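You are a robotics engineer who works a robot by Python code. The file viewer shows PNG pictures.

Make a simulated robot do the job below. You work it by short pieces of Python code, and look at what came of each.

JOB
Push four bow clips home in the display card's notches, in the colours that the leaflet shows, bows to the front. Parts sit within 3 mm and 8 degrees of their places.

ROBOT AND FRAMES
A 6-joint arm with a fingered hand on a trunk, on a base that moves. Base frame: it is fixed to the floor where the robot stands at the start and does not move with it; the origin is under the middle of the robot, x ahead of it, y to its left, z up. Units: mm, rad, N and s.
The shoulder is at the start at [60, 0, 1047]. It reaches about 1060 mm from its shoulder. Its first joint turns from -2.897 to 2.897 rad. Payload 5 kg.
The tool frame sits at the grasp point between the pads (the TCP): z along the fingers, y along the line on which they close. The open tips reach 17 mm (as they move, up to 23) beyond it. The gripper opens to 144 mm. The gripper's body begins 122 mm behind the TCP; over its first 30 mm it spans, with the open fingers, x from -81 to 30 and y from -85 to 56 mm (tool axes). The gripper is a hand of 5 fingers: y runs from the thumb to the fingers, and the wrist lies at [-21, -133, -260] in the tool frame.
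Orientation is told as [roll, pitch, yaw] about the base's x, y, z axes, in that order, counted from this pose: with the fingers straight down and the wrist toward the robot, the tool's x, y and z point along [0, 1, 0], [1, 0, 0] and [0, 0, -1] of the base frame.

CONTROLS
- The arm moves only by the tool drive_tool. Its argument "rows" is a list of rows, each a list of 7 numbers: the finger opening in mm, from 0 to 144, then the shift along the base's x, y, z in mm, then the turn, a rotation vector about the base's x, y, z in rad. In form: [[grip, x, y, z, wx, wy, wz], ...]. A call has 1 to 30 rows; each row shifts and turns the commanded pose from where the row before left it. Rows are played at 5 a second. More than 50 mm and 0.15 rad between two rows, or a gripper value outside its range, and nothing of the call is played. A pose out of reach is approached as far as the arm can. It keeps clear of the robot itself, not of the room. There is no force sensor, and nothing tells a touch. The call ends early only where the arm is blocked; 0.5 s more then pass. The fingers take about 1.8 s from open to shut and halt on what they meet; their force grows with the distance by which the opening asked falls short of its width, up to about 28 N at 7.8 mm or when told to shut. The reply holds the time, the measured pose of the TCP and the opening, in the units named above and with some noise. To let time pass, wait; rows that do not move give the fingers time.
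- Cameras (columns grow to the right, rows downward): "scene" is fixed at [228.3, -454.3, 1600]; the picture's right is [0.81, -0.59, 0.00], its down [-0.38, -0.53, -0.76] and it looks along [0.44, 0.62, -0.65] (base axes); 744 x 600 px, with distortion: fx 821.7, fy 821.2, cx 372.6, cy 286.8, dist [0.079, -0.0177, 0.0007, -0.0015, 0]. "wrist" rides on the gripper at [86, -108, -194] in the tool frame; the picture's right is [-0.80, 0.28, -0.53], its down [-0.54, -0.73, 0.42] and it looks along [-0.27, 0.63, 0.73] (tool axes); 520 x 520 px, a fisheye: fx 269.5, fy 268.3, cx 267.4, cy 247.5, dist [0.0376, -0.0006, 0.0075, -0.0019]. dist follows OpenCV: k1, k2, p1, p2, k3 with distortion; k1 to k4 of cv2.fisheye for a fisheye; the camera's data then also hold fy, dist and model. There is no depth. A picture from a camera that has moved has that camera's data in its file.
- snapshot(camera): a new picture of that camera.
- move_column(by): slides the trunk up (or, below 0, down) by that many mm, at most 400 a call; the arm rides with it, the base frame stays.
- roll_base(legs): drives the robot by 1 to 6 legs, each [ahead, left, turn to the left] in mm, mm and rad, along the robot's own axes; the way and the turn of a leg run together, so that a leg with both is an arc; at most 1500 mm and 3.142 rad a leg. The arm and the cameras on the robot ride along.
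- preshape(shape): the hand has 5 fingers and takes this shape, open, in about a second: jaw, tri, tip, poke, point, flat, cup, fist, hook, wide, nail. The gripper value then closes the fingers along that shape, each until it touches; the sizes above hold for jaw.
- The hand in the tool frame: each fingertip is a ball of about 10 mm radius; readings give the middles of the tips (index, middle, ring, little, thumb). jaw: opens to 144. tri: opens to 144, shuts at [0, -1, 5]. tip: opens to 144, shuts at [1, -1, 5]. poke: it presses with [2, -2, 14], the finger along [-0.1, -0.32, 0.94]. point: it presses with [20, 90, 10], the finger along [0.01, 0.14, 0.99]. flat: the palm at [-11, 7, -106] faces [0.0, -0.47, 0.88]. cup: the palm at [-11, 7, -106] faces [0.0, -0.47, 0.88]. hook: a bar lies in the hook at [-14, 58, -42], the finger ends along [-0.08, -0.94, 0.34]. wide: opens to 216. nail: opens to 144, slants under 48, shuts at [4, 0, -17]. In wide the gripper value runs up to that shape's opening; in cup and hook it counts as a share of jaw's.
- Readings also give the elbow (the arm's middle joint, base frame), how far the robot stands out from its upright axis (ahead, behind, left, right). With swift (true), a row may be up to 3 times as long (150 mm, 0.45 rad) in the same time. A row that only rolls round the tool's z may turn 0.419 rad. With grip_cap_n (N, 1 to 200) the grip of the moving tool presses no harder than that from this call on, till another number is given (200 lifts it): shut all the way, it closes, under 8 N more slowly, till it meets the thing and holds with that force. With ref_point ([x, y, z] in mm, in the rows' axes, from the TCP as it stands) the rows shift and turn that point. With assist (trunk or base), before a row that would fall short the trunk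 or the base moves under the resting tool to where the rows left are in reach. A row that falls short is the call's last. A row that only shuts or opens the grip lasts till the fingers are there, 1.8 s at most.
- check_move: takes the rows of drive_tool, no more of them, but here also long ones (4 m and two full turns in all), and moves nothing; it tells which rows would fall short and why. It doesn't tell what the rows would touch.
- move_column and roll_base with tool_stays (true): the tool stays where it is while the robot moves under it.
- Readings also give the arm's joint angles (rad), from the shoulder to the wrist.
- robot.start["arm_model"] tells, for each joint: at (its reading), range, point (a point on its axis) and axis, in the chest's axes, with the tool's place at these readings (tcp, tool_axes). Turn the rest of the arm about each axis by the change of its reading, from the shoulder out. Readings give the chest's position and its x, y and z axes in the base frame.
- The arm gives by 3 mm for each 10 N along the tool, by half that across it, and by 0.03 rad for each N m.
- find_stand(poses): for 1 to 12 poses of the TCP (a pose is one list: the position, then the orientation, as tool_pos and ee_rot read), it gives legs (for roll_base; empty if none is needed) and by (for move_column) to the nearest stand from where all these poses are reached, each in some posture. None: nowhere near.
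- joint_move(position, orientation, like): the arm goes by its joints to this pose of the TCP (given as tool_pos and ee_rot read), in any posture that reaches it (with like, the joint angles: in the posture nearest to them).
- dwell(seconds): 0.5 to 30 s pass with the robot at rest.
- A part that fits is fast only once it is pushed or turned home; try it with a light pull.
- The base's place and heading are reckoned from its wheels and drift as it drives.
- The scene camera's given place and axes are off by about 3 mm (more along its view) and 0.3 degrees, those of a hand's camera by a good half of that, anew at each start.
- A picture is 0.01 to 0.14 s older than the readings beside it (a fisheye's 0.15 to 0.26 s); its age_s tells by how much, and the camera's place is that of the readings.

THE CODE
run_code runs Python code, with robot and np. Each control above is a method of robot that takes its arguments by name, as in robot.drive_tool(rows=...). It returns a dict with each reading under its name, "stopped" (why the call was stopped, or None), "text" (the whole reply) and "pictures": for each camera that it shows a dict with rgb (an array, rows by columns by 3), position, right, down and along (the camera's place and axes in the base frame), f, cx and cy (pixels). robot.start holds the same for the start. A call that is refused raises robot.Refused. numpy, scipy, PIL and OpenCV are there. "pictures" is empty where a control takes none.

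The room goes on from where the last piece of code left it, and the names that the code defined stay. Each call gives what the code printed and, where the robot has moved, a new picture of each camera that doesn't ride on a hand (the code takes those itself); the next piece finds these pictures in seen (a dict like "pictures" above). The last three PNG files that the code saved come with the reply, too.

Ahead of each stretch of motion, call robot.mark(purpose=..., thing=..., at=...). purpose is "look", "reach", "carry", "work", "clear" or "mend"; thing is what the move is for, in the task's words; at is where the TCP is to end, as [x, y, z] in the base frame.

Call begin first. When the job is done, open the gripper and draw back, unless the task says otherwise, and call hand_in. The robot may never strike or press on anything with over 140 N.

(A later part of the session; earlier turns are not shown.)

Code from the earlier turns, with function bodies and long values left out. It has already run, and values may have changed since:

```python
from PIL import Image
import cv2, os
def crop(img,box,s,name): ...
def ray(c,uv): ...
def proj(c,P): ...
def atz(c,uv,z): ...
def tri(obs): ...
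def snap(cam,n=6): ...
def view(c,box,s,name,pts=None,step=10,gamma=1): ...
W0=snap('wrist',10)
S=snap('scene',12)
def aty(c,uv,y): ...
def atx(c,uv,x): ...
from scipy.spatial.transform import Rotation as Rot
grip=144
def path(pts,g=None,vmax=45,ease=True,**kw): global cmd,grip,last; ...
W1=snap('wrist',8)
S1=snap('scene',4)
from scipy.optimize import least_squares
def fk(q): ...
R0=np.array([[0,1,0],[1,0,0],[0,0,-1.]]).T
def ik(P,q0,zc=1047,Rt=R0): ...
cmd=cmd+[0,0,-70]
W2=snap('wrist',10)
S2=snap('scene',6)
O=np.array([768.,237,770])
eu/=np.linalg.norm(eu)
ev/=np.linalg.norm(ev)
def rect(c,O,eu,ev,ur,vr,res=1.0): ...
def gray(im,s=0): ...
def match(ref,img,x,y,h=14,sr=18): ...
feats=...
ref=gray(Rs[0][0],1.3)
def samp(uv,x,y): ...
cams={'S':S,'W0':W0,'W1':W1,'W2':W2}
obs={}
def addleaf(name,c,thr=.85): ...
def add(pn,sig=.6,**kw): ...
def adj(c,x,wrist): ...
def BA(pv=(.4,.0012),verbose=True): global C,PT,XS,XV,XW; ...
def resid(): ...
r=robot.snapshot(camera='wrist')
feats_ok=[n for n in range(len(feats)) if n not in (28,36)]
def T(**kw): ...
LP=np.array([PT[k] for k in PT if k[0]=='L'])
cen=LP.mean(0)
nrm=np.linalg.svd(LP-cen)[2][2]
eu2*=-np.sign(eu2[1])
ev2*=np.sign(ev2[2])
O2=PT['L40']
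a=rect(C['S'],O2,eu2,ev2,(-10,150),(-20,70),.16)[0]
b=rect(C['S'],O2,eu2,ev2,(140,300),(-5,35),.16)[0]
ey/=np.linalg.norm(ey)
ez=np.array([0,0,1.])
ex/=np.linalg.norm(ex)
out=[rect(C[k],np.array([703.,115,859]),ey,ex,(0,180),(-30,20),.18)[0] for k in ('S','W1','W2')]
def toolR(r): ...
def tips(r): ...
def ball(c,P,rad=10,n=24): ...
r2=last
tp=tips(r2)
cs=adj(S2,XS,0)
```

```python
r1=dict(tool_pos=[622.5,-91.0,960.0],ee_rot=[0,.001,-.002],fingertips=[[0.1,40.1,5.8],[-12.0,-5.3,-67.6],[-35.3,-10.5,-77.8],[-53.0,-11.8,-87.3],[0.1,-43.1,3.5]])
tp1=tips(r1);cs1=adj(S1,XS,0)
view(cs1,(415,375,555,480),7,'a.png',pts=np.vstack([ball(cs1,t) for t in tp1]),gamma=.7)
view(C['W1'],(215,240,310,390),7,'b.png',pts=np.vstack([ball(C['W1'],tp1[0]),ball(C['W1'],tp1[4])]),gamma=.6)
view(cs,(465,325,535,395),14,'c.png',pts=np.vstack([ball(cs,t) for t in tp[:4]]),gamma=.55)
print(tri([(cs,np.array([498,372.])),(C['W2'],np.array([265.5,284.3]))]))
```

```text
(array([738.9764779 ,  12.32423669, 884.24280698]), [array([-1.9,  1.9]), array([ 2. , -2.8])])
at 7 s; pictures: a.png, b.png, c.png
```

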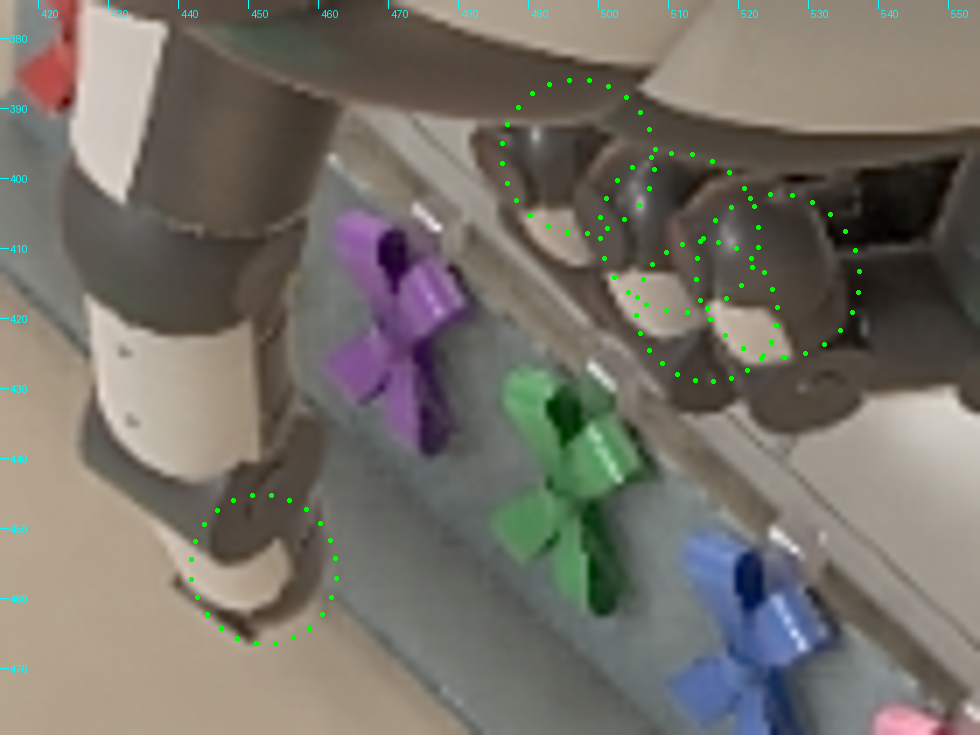

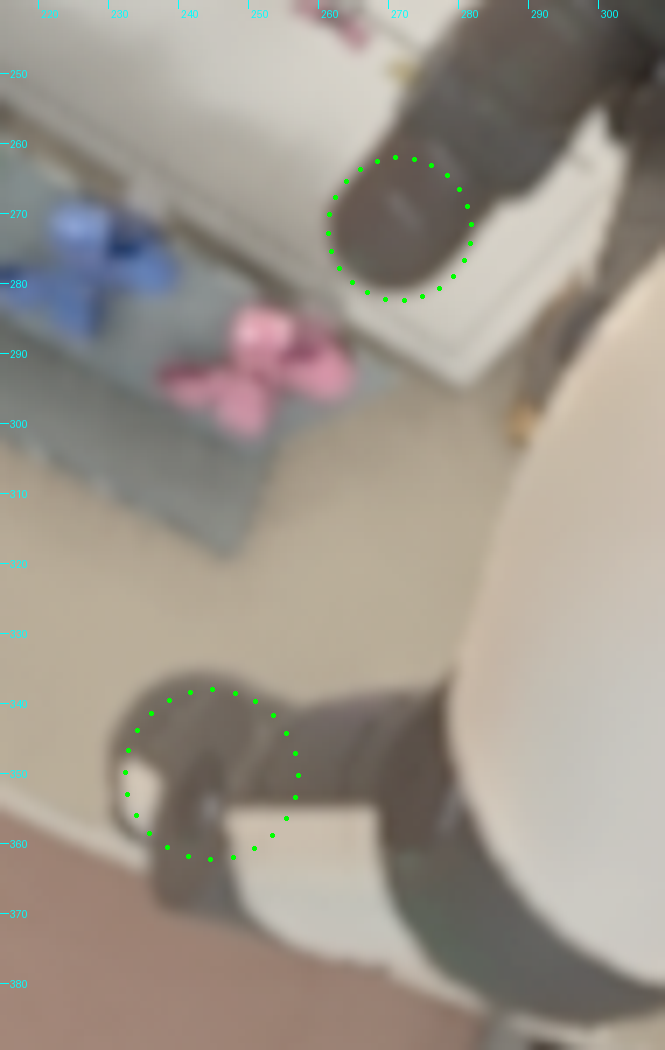

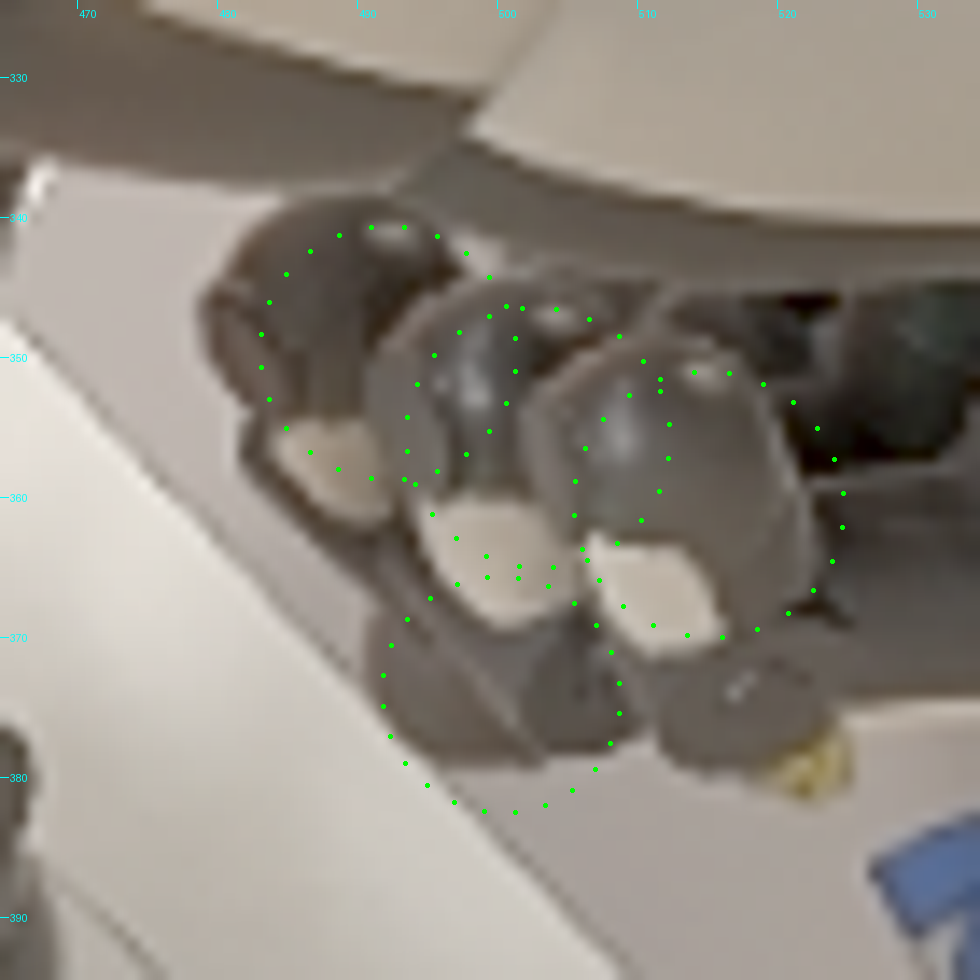

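```python
def path(pts,g=None,vmax=45,ease=True,rot=(0,0,0),nmin=1,**kw):
    global cmd,grip,last
    P=np.vstack([cmd]+[np.array(q,float) for q in pts])
    L=np.r_[0,np.cumsum(np.linalg.norm(np.diff(P,axis=0),axis=1))]
    n=max(nmin,int(np.ceil(L[-1]/vmax*(1.3 if ease else 1))))
    if ease and n>2:
        w=np.minimum(1,np.minimum(np.arange(n)+.8,n-np.arange(n)-.2)/2.2); s=np.r_[0,np.cumsum(w)]/w.sum()
    else: s=np.linspace(0,1,n+1)
    Q=np.stack([np.interp(s*L[-1],L,P[:,k]) for k in range(3)],1)
    g1=grip if g is None else g
    G=grip+(g1-grip)*s[1:] if abs(g1-grip)>20 and grip>5 else np.full(n,g1)
    rows=[[float(G[i]),*map(float,Q[i+1]-Q[i]),*map(float,np.array(rot)*(s[i+1]-s[i]))] for i in range(n)]
    last=robot.drive_tool(rows=rows,**kw); cmd=P[-1].copy(); grip=g1
    rep(); return last
def rep(): print('cmd',cmd.round(1),'got',last['tool_pos'],last['ee_rot'],'gap',last['finger_gap'],'tips',last['fingertips'][0],last['fingertips'][4],'stopped',last['stopped'],'t',last['t'])
robot.mark(purpose='reach',thing='purple bow clip',at=[701.5,2.5,851])
r3=path([[703,4,870],[702,3.3,850.5]],g=34,vmax=14,rot=(0,-.003,.02))
W3=snap('wrist',8);S3=snap('scene',6);cams['W3']=W3
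def addleaf(name,c,thr=.85):
    im,uv=rect(c,O,eu,ev,(-20,450),(-20,330),1.0);g=gray(im);k=0
    for n in feats_ok:
        x,y=feats[n]
        pr=proj(adj(c,XW,1),PT['L%d'%n]) if 'L%d'%n in PT else None
        if pr is None: continue
        d=np.linalg.norm(uv-pr,axis=2);j,i=np.unravel_index(d.argmin(),d.shape)
        if d.min()>2 or not(22<i<448 and 22<j<328): continue
        Tm=ref[y-14:y+15,x-14:x+15];I=g[j-20:j+21,i-20:i+21]
        m=cv2.matchTemplate(I,Tm,cv2.TM_CCOEFF_NORMED);_,mx,_,(a,b)=cv2.minMaxLoc(m)
        if mx<thr or a in (0,12) or b in (0,12): continue
        dx=.5*(m[b,a-1]-m[b,a+1])/(m[b,a-1]-2*m[b,a]+m[b,a+1]);dy=.5*(m[b-1,a]-m[b+1,a])/(m[b-1,a]-2*m[b,a]+m[b+1,a])
        q=samp(uv,i-6+a+dx,j-6+b+dy)
        if 12<q[0]<508 and 12<q[1]<508: obs['L%d'%n][name]=(q,.35);k+=1
    print(name,k)
addleaf('W3',W3);BA(pv=(.5,.002))
tp=tips(r3);cs=adj(S3,XS,0)
view(C['W3'],(200,250,310,370),9,'a.png',pts=np.vstack([ball(C['W3'],tp[0]),ball(C['W3'],tp[4])]),gamma=.7)
view(cs,(430,360,530,460),10,'b.png',pts=np.vstack([ball(cs,tp[0]),ball(cs,tp[4])]),gamma=.7)
```

```text
cmd [702.    3.3 850.5] got [702.0, 0.9, 851.1] [-0.001, 0.003, 0.018] gap 33.2 tips [0.3, 27.1, 5.5] [-0.6, -28.1, 4.4] stopped None t 8.0
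W3 20
S [-3.4261e+00  4.8390e-01  1.7940e+00 -6.0000e-04 -3.2000e-03 -4.4000e-03] 
W [ 8.5630e-01 -2.8380e-01  1.2318e+00 -8.0000e-04 -1.4000e-03  1.5000e-03] 
 [[ 2.1720e-01  1.5230e-01 -1.1020e-01  0.0000e+00  5.0000e-04  6.0000e-04]
 [-1.9230e-01 -5.3740e-01  2.3040e-01  1.7000e-03 -5.0000e-04 -0.0000e+00]
 [ 1.3850e-01  1.1097e+00 -1.6870e-01 -4.5000e-03 -1.0000e-04 -7.0000e-04]
 [-3.6700e-02 -7.6660e-01  1.2550e-01  2.3000e-03 -8.0000e-04  1.0000e-03]]
S 46 0.09
W0 37 0.1
W1 42 0.09
W2 24 0.08
W3 20 0.08
screwF [679.9 169.5 789.5]
screwB [720.  170.3 789.8]
cardBR [697.3 181.4 808.9]
railFL [676.3 115.2 786.4]
railFR [ 683.4 -152.2  785.6]
at 8 s; pictures: scene, a.png, b.png
```

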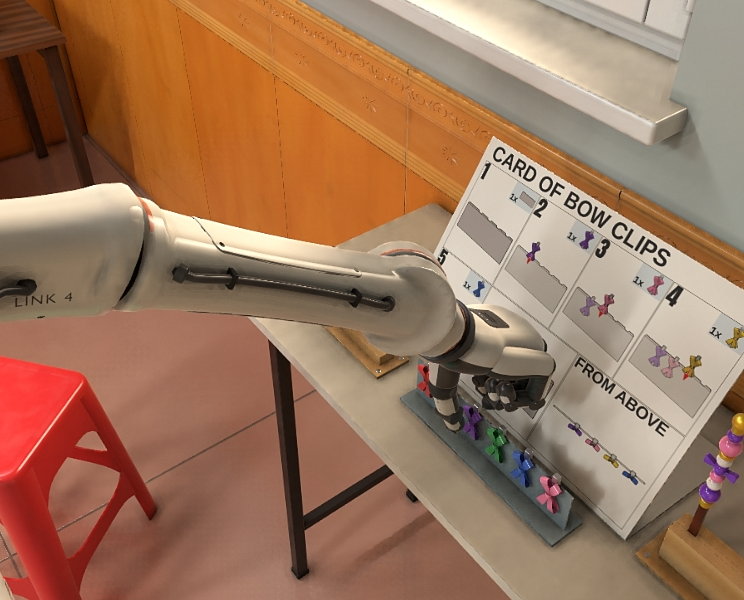

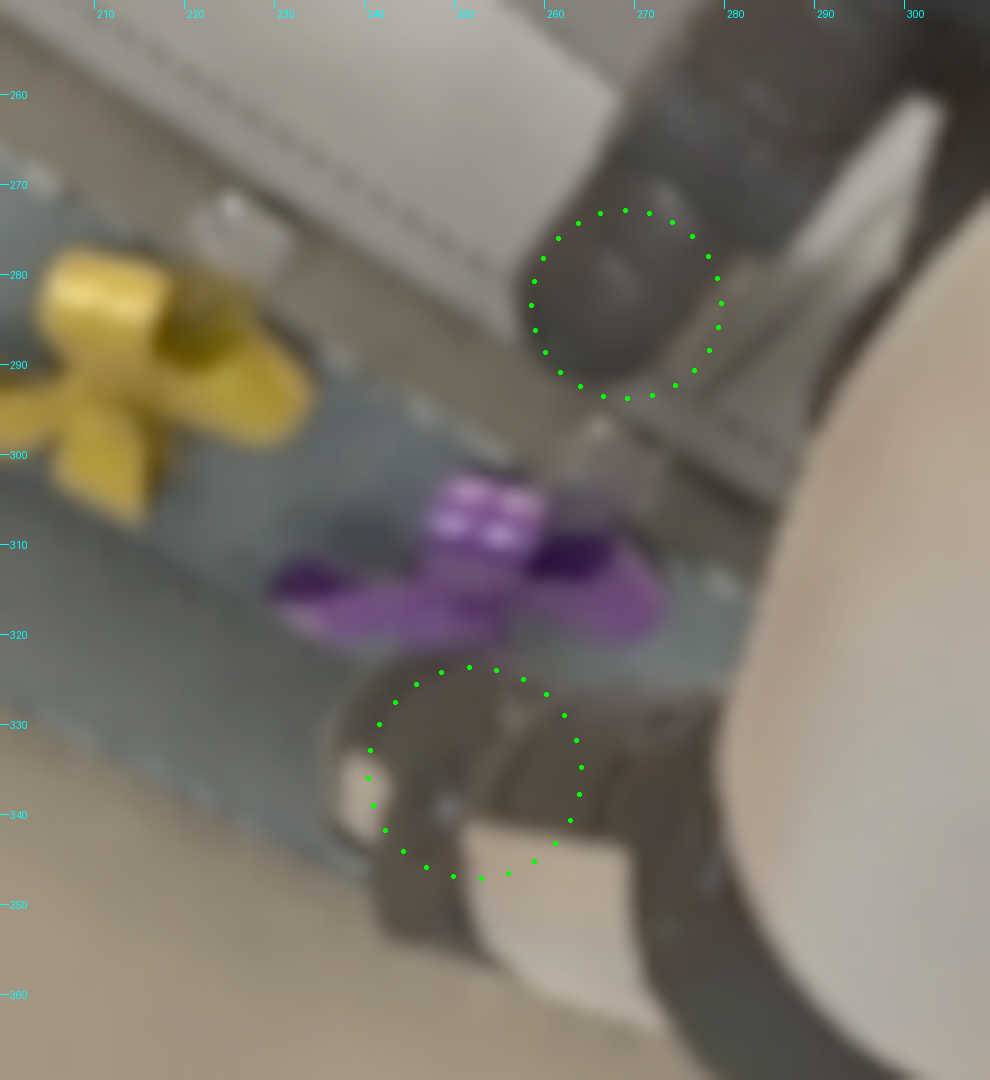

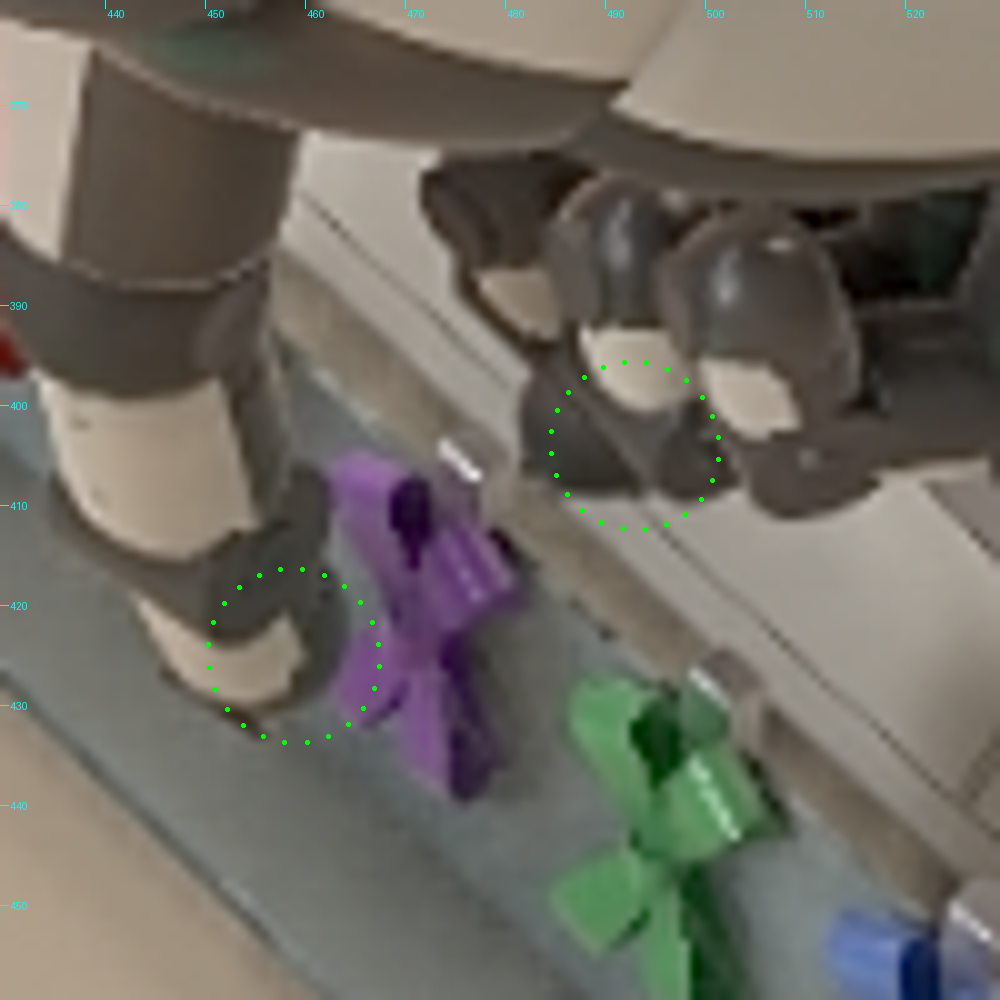

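```python
W2b=r['pictures']['wrist']
W3b=snap('wrist',8)
ims=[]
for c in (W1,W2,W2b,W3,W3b):
    im=(255*(c['rgb'][250:370,225:295]/255.)**.6).astype(np.uint8);ims.append(cv2.resize(im,None,fx=4,fy=4,interpolation=cv2.INTER_CUBIC))
Image.fromarray(np.hstack(ims)).save('a.png')
print(robot.check_move(rows=[[34,0,0,0,0,0,0]])['text'])
print(W3['position'],W3b['position'])
print('pur head',T(S=(477,405),W1=(181,233.3),W3=(267.7,301.3)))
print('yel head',T(S=(453.5,384.8),W1=(154.5,215.5),W2=(211.5,302.5),W3=(226,276)))
```

```text
every row is in reach
fingertips at the last pose, as now bent (base frame): [[729.0, 3.0, 846.0], [696.0, -10.0, 918.0], [693.0, -33.0, 930.0], [692.0, -50.0, 939.0], [674.0, 1.0, 847.0]]
[ 591.1   87.4 1045.7] [ 591.1   87.4 1045.7]
pur head (array([703.5,   3.3, 859.8]), [[-0.0, -0.3], [0.0, 0.7], [0.0, -0.7]])
yel head (array([703.4,  45.1, 858.4]), [[0.5, -0.8], [-0.7, 1.2], [0.2, -0.3], [0.3, -0.4]])
at 8 s; pictures: scene, a.png
```

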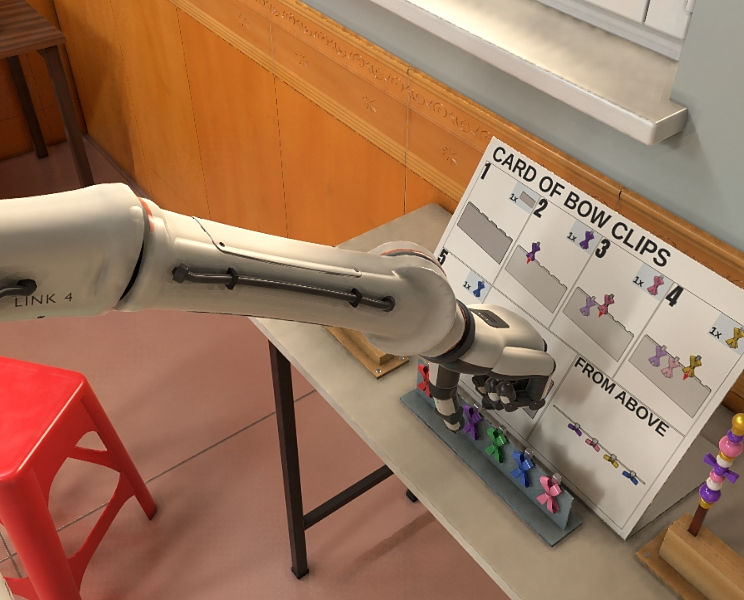

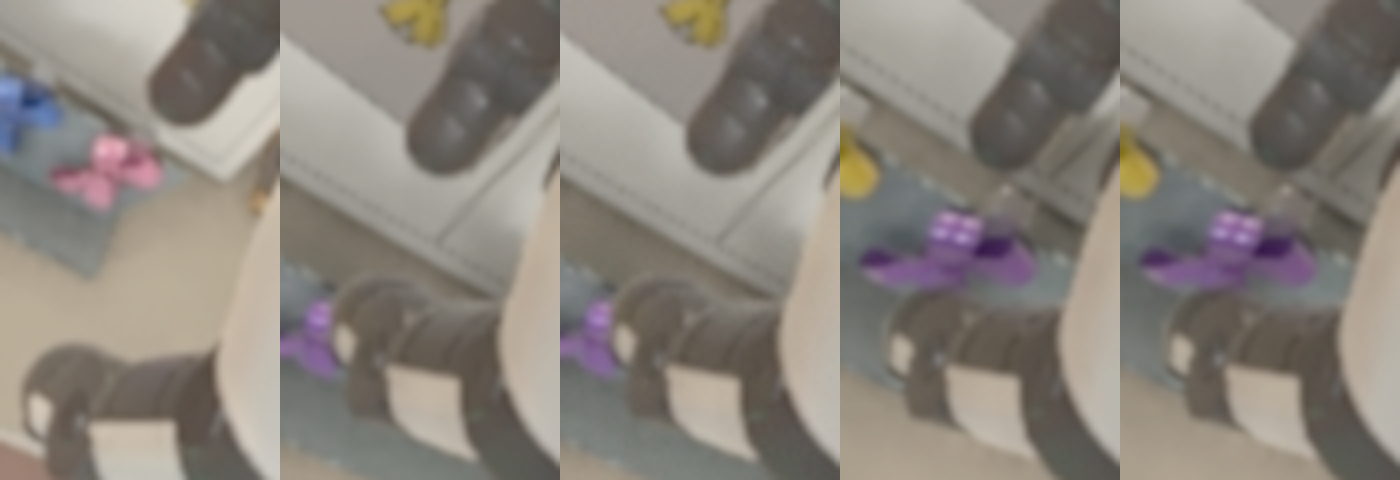

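```python
print(proj(C['W3'],[[700,3.3,846.5],[730,3.9,846.5],[673,2.7,846.5]]))
last=robot.drive_tool(rows=[[0,0,0,0,0,0,0]],grip_cap_n=18);grip=0;rep();r4=last
W4=snap('wrist',8);S4=snap('scene',6)
view(W4,(200,250,310,370),9,'a.png',gamma=.7)
view(S4,(430,360,530,460),10,'b.png',gamma=.7)
```

```text
[[258.5652283  307.88920594]
 [268.12330663 281.03425498]
 [248.95980064 334.83393822]]
cmd [702.    3.3 850.5] got [701.6, 0.7, 851.1] [-0.001, 0.004, 0.017] gap 8.7 tips [1.7, 15.3, 5.4] [0.7, -14.1, 4.3] stopped None t 9.9
at 10 s; pictures: scene, a.png, b.png
```

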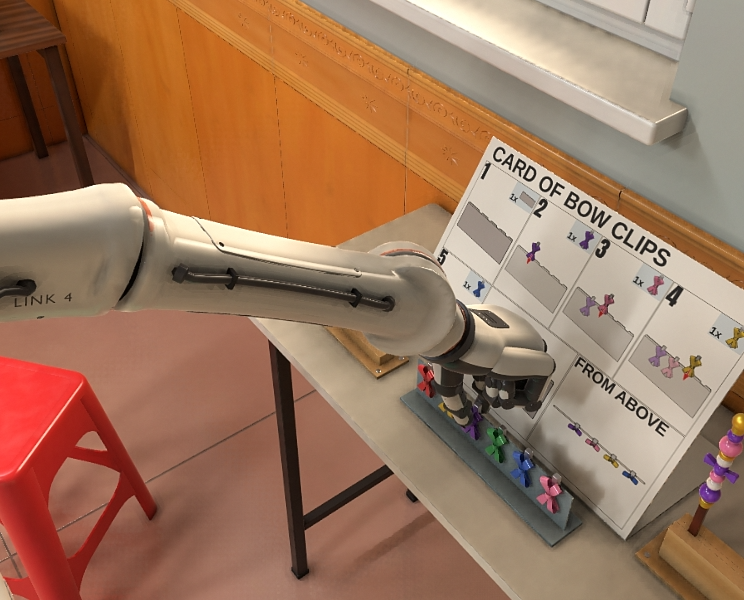

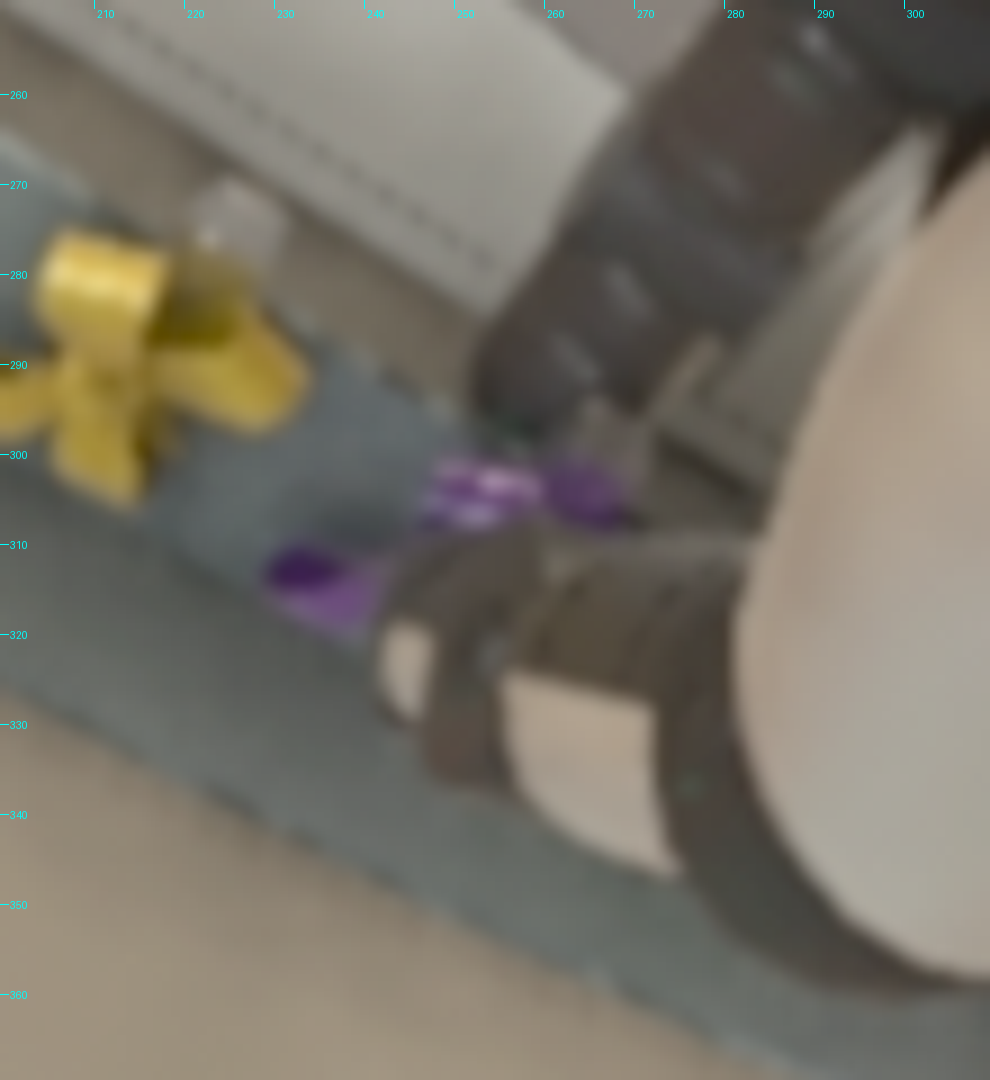

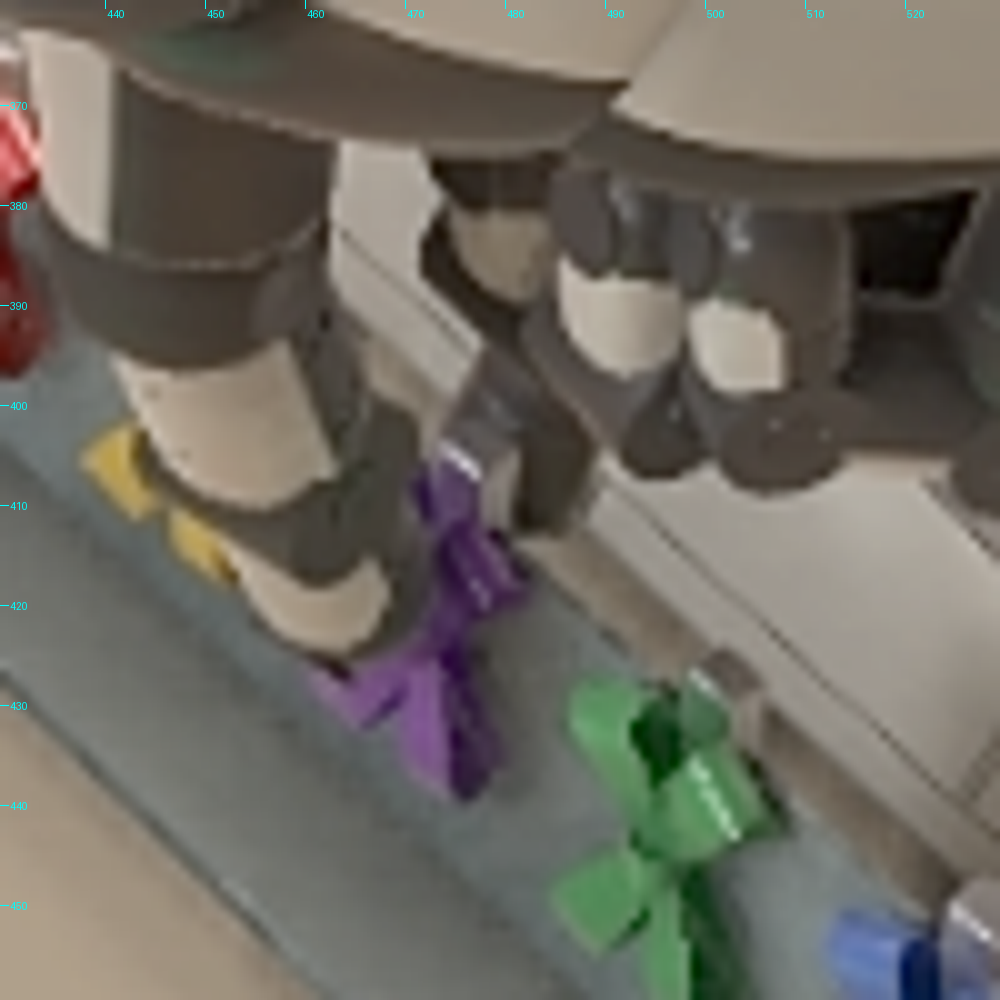

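```python
def leafobs(c,guess,thr=.85):
    im,uv=rect(guess,O2r,eu2,ev2,(-125,290),(-45,265),1.0);g=gray(im);P=[];Q=[]
    for k in LK:
        x,y=LXY[k];x0,y0=int(round(x)),int(round(y))
        if not(22<x0<g.shape[1]-22 and 22<y0<g.shape[0]-22): continue
        Tm=ref2[y0-14:y0+15,x0-14:x0+15];I=g[y0-20:y0+21,x0-20:x0+21]
        m=cv2.matchTemplate(I,Tm,cv2.TM_CCOEFF_NORMED);_,mx,_,(a,b)=cv2.minMaxLoc(m)
        if mx<thr or a in (0,12) or b in (0,12): continue
        dx=.5*(m[b,a-1]-m[b,a+1])/(m[b,a-1]-2*m[b,a]+m[b,a+1]);dy=.5*(m[b-1,a]-m[b+1,a])/(m[b-1,a]-2*m[b,a]+m[b+1,a])
        q=samp(uv,x-6+a+dx,y-6+b+dy)
        if 12<q[0]<508 and 12<q[1]<508: P.append(k);Q.append(q)
    return P,np.array(Q)
LK=[k for k in PT if k[0]=='L'];LP=np.array([PT[k] for k in LK]);cen=LP.mean(0);nrm=np.linalg.svd(LP-cen)[2][2]
eu2=np.cross(nrm,[0,0,1]);eu2/=np.linalg.norm(eu2);eu2*=-np.sign(eu2[1]);ev2=np.cross(nrm,eu2);ev2*=np.sign(ev2[2]);O2r=PT['L40']-nrm*((PT['L40']-cen)@nrm)
LXY={k:((PT[k]-O2r)@eu2+125,265-(PT[k]-O2r)@ev2) for k in LK}
ref2=gray(rect(C['S'],O2r,eu2,ev2,(-125,290),(-45,265),1.0)[0],1.3)
Rcam=np.array([W0['right'],W0['down'],W0['along']]).T
def locate(c,r,extra=None,verbose=True):
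    """refine a wrist picture's pose from the leaflet; also gives the TCP as the picture sees it"""
    g=adj(c,XW,1);ks,Q=leafobs(c,g);P=np.array([PT[k] for k in ks]).reshape(-1,3);Q=Q.reshape(-1,2)
    if extra: P=np.vstack([P]+[e[0] for e in extra]);Q=np.vstack([Q]+[e[1] for e in extra])
    sc=np.array([1,1,1,1e-3,1e-3,1e-3])
    def f(x):
        e=((proj(adj(g,x*sc,1),P)-Q)/.15).ravel()
        return np.r_[np.sign(e)*np.sqrt(2*(np.sqrt(1+e**2)-1)),x/[1,1,1,4,4,4]]
    x=least_squares(f,np.zeros(6)).x;o=adj(g,x*sc,1)
    A=np.array([o['right'],o['down'],o['along']]).T
    o['tcp']=o['position']+A@TC;o['Rt']=A@RC
    if verbose: print(len(P),'pts rms',np.sqrt(np.mean((proj(o,P)-Q)**2)).round(2),'tcp seen',o['tcp'].round(1),Rot.from_matrix(o['Rt']@R0.T).as_euler('xyz').round(4),'read',r['tool_pos'],r['ee_rot'])
    return o
g=adj(W3,XW,1);A=np.array([g['right'],g['down'],g['along']]).T
TC=A.T@(np.array(r3['tool_pos'])-g['position']);RC=A.T@toolR(r3)
print(TC)
c2=locate(W2,r2);c3=locate(W3,r3);c4=locate(W4,r4)
```

```text
[ -3.14377644  50.33224013 233.58947584]
25 pts rms 0.11 tcp seen [714.4   8.  885.7] [-0.0009  0.0113 -0.0018] read [715.4, 9.9, 886.1] [-0.002, 0.007, 0.0]
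25 pts rms 0.11 tcp seen [703.    2.  851.6] [0.0013 0.0034 0.0173] read [702.0, 0.9, 851.1] [-0.001, 0.003, 0.018]
25 pts rms 0.11 tcp seen [701.5   1.1 851.9] [0.0013 0.0032 0.0162] read [701.6, 0.7, 851.1] [-0.001, 0.004, 0.017]
at 10 s; pictures: none, as the robot has not moved
```

```python
robot.mark(purpose='carry',thing='purple bow clip',at=[694,313,870])
r5=path([[701,3.3,855],[701,3.3,872]],vmax=8)
W5=snap('wrist',8);S5=snap('scene',6);c5=locate(W5,r5)
view(W5,(200,250,310,370),9,'a.png',gamma=.7)
view(S5,(390,340,600,560),5,'b.png',gamma=.7)
ec=np.array([0.027,-1,0]);ec/=np.linalg.norm(ec)
out=[rect(c,np.array([693.,375,0]),ec,ez,(0,200),(850,880),.18)[0] for c in (C['S'],C['W0'],C['W1'],C['W2'],c3,c5)]
Image.fromarray(np.vstack(out)).save('c.png')
```

```text
cmd [701.    3.3 872. ] got [700.9, 0.9, 871.5] [-0.001, 0.004, 0.018] gap 8.6 tips [1.7, 15.3, 5.4] [1.5, -14.9, 2.9] stopped None t 11.2
26 pts rms 0.11 tcp seen [701.9   1.  872.7] [0.001  0.0026 0.0164] read [700.9, 0.9, 871.5] [-0.001, 0.004, 0.018]
at 11 s; pictures: scene, a.png, b.png, c.png
```

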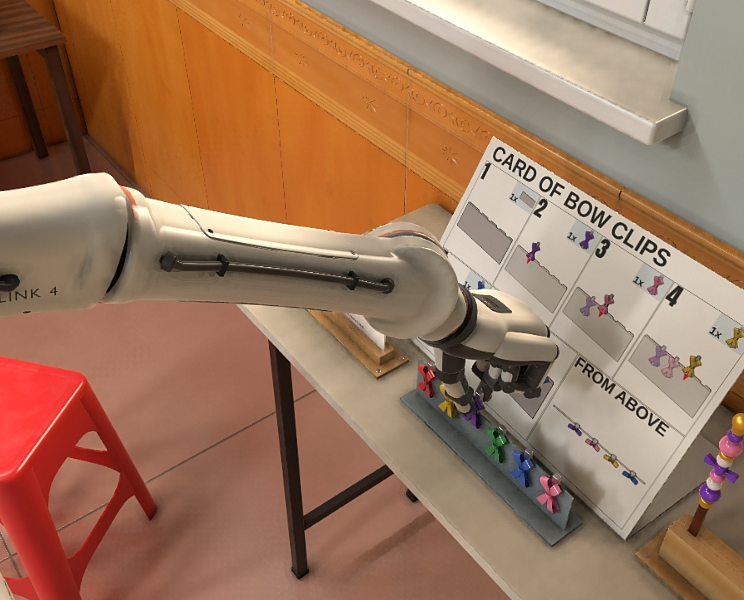

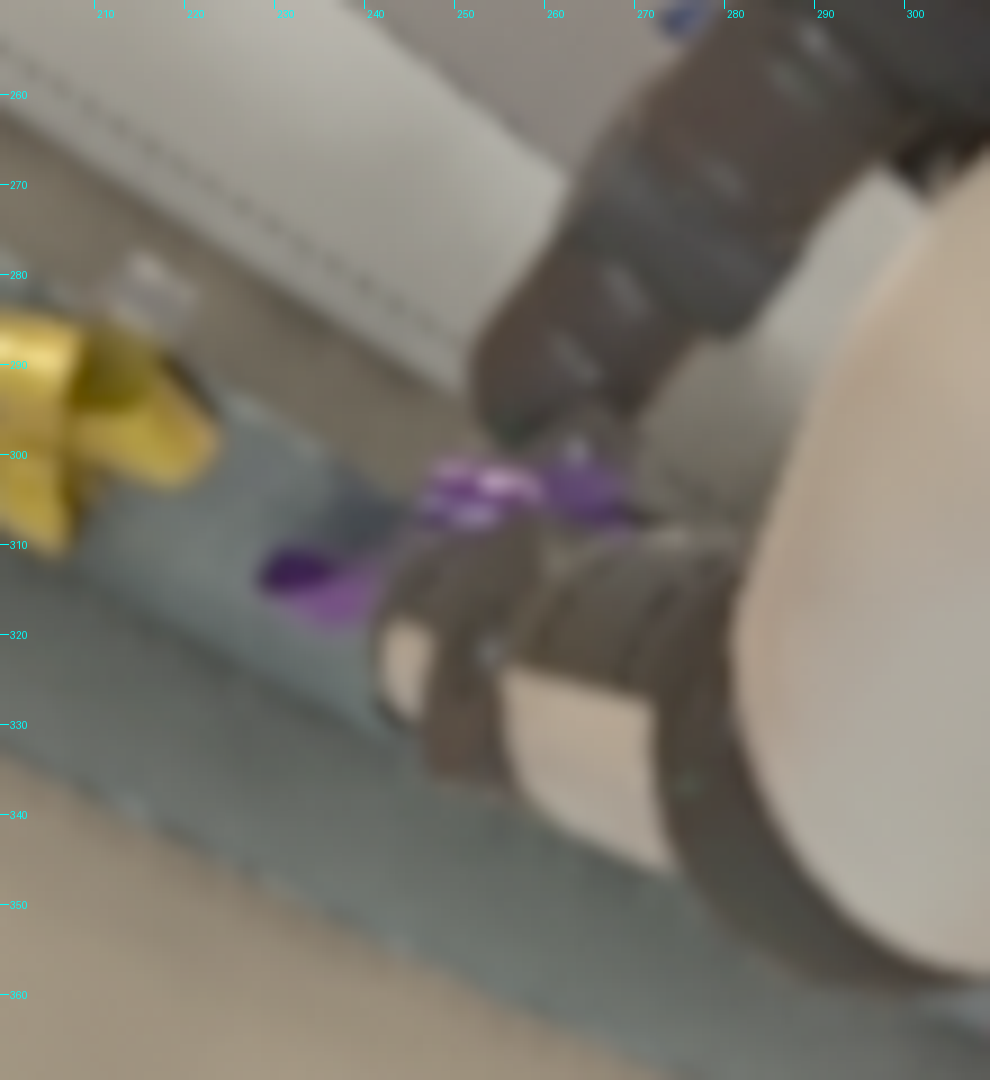

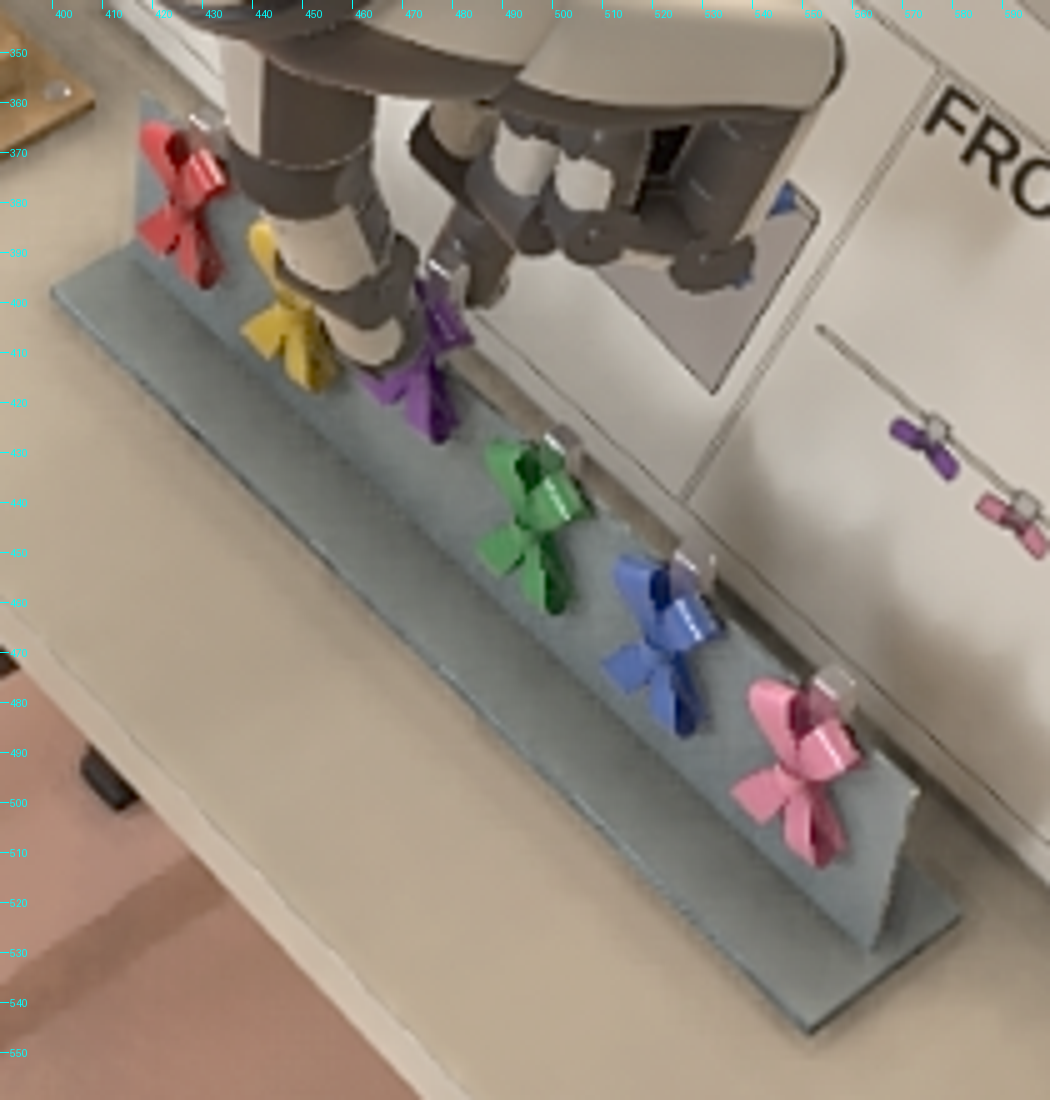

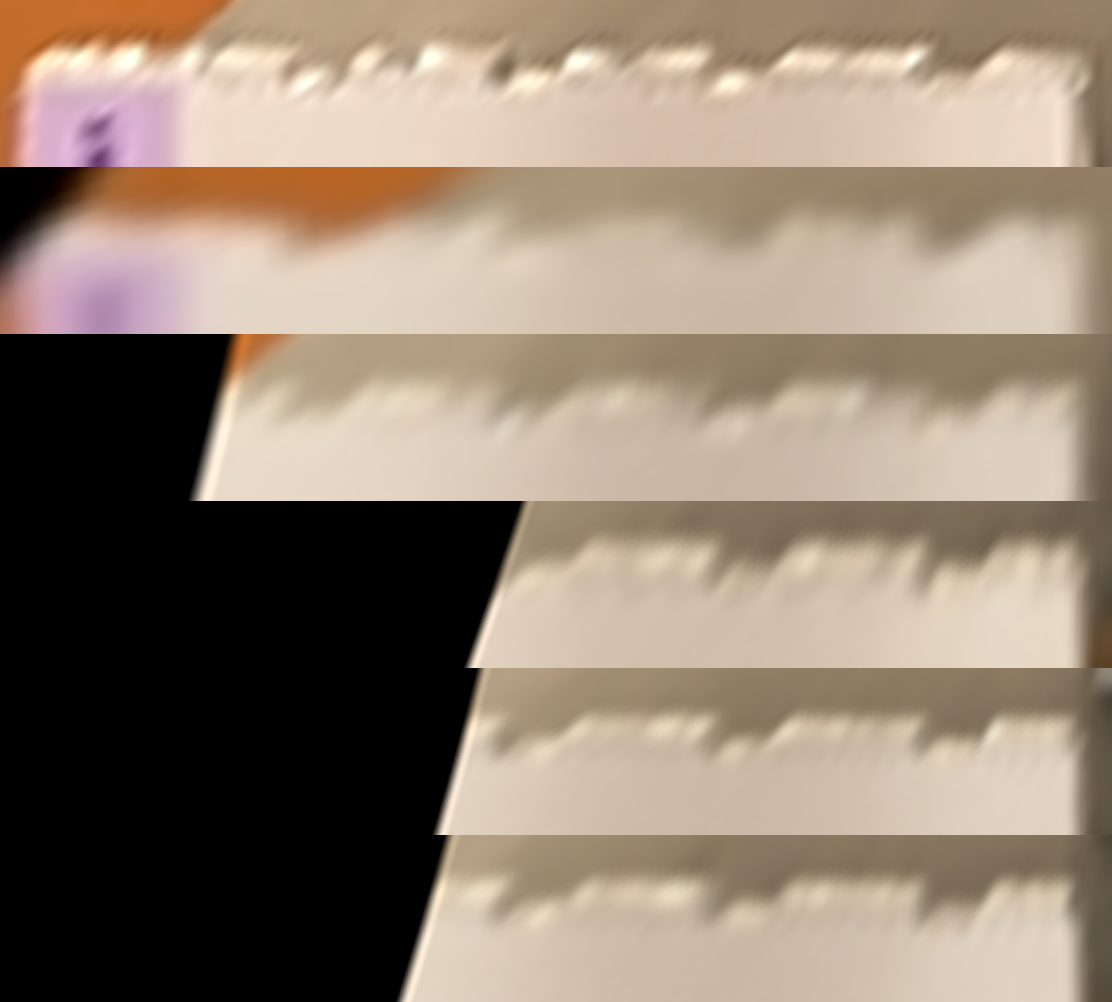

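```python
r6=path([[701,3.3,905],[701,8,918],[700.5,25,928],[699,70,932],[695,245,930]],vmax=32,rot=(0,0,.008))
W6=snap('wrist',10);S6=snap('scene',6);c6=locate(W6,r6)
view(W6,(0,0,520,520),2,'a.png',step=50)
view(W6,(130,220,330,370),5,'b.png')
view(S6,(290,220,420,350),8,'c.png')
```

```text
cmd [695. 245. 930.] got [695.7, 242.2, 929.7] [0.0, -0.003, 0.032] gap 8.7 tips [1.9, 16.4, 6.3] [1.5, -14.9, 2.9] stopped None t 14.6
7 pts rms 0.13 tcp seen [696.2 242.  930.7] [ 0.0042 -0.0032  0.0312] read [695.7, 242.2, 929.7] [0.0, -0.003, 0.032]
at 15 s; pictures: scene, a.png, b.png, c.png
```

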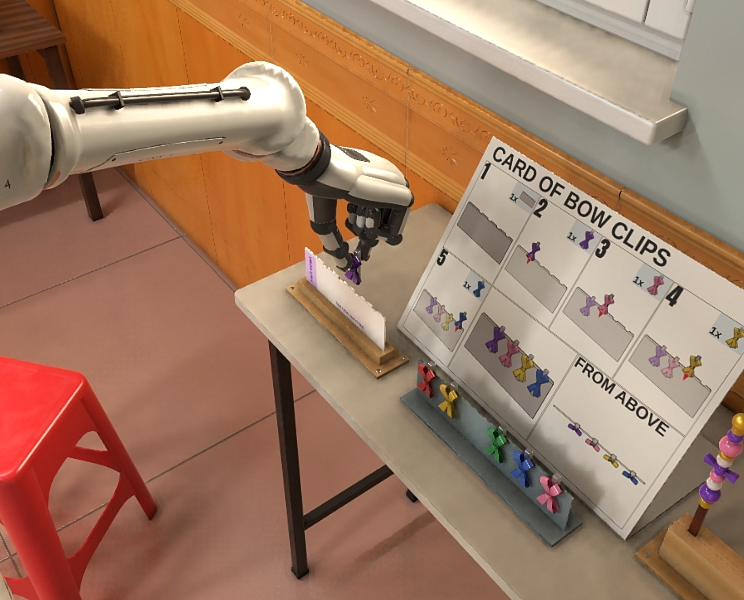

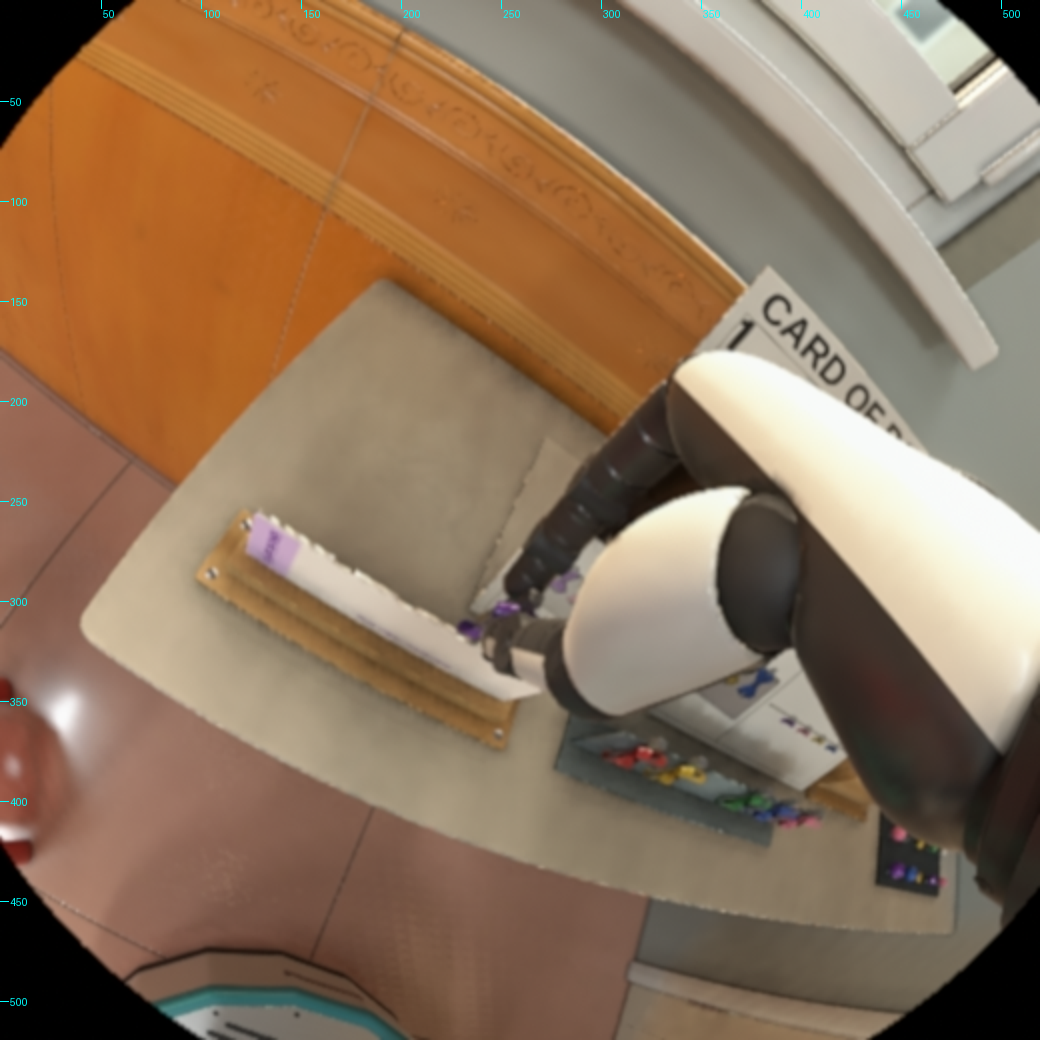

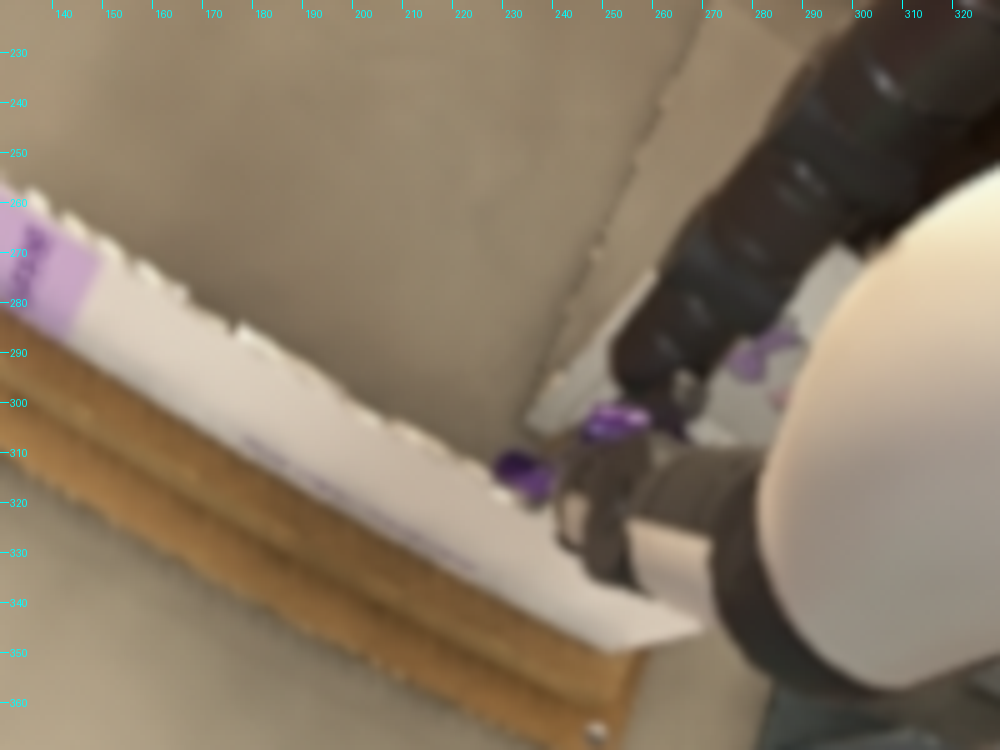

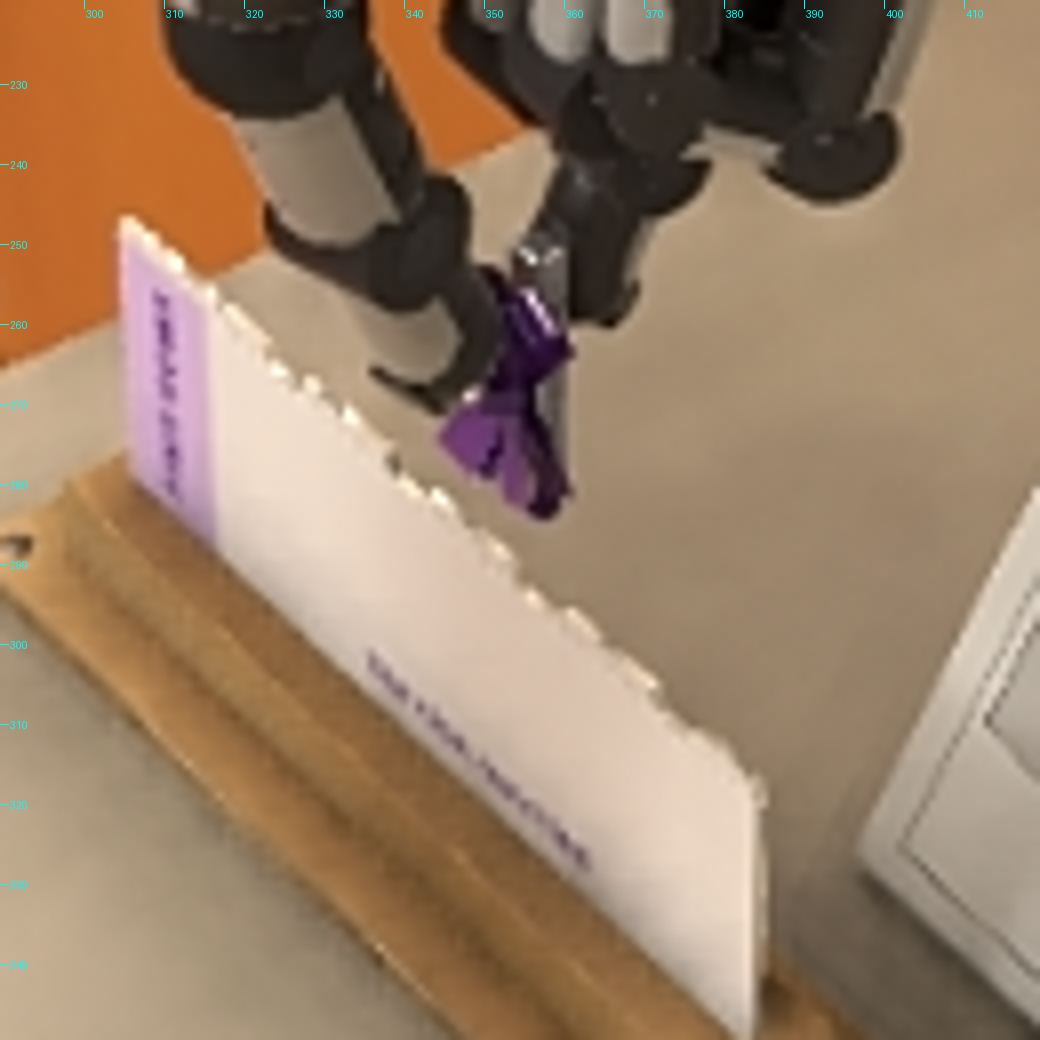

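```python
view(W6,(90,245,190,315),11,'a.png')
view(W6,(190,290,300,395),10,'b.png')
view(S,(280,240,330,300),16,'c.png')
```

```text
at 15 s; pictures: a.png, b.png, c.png
```

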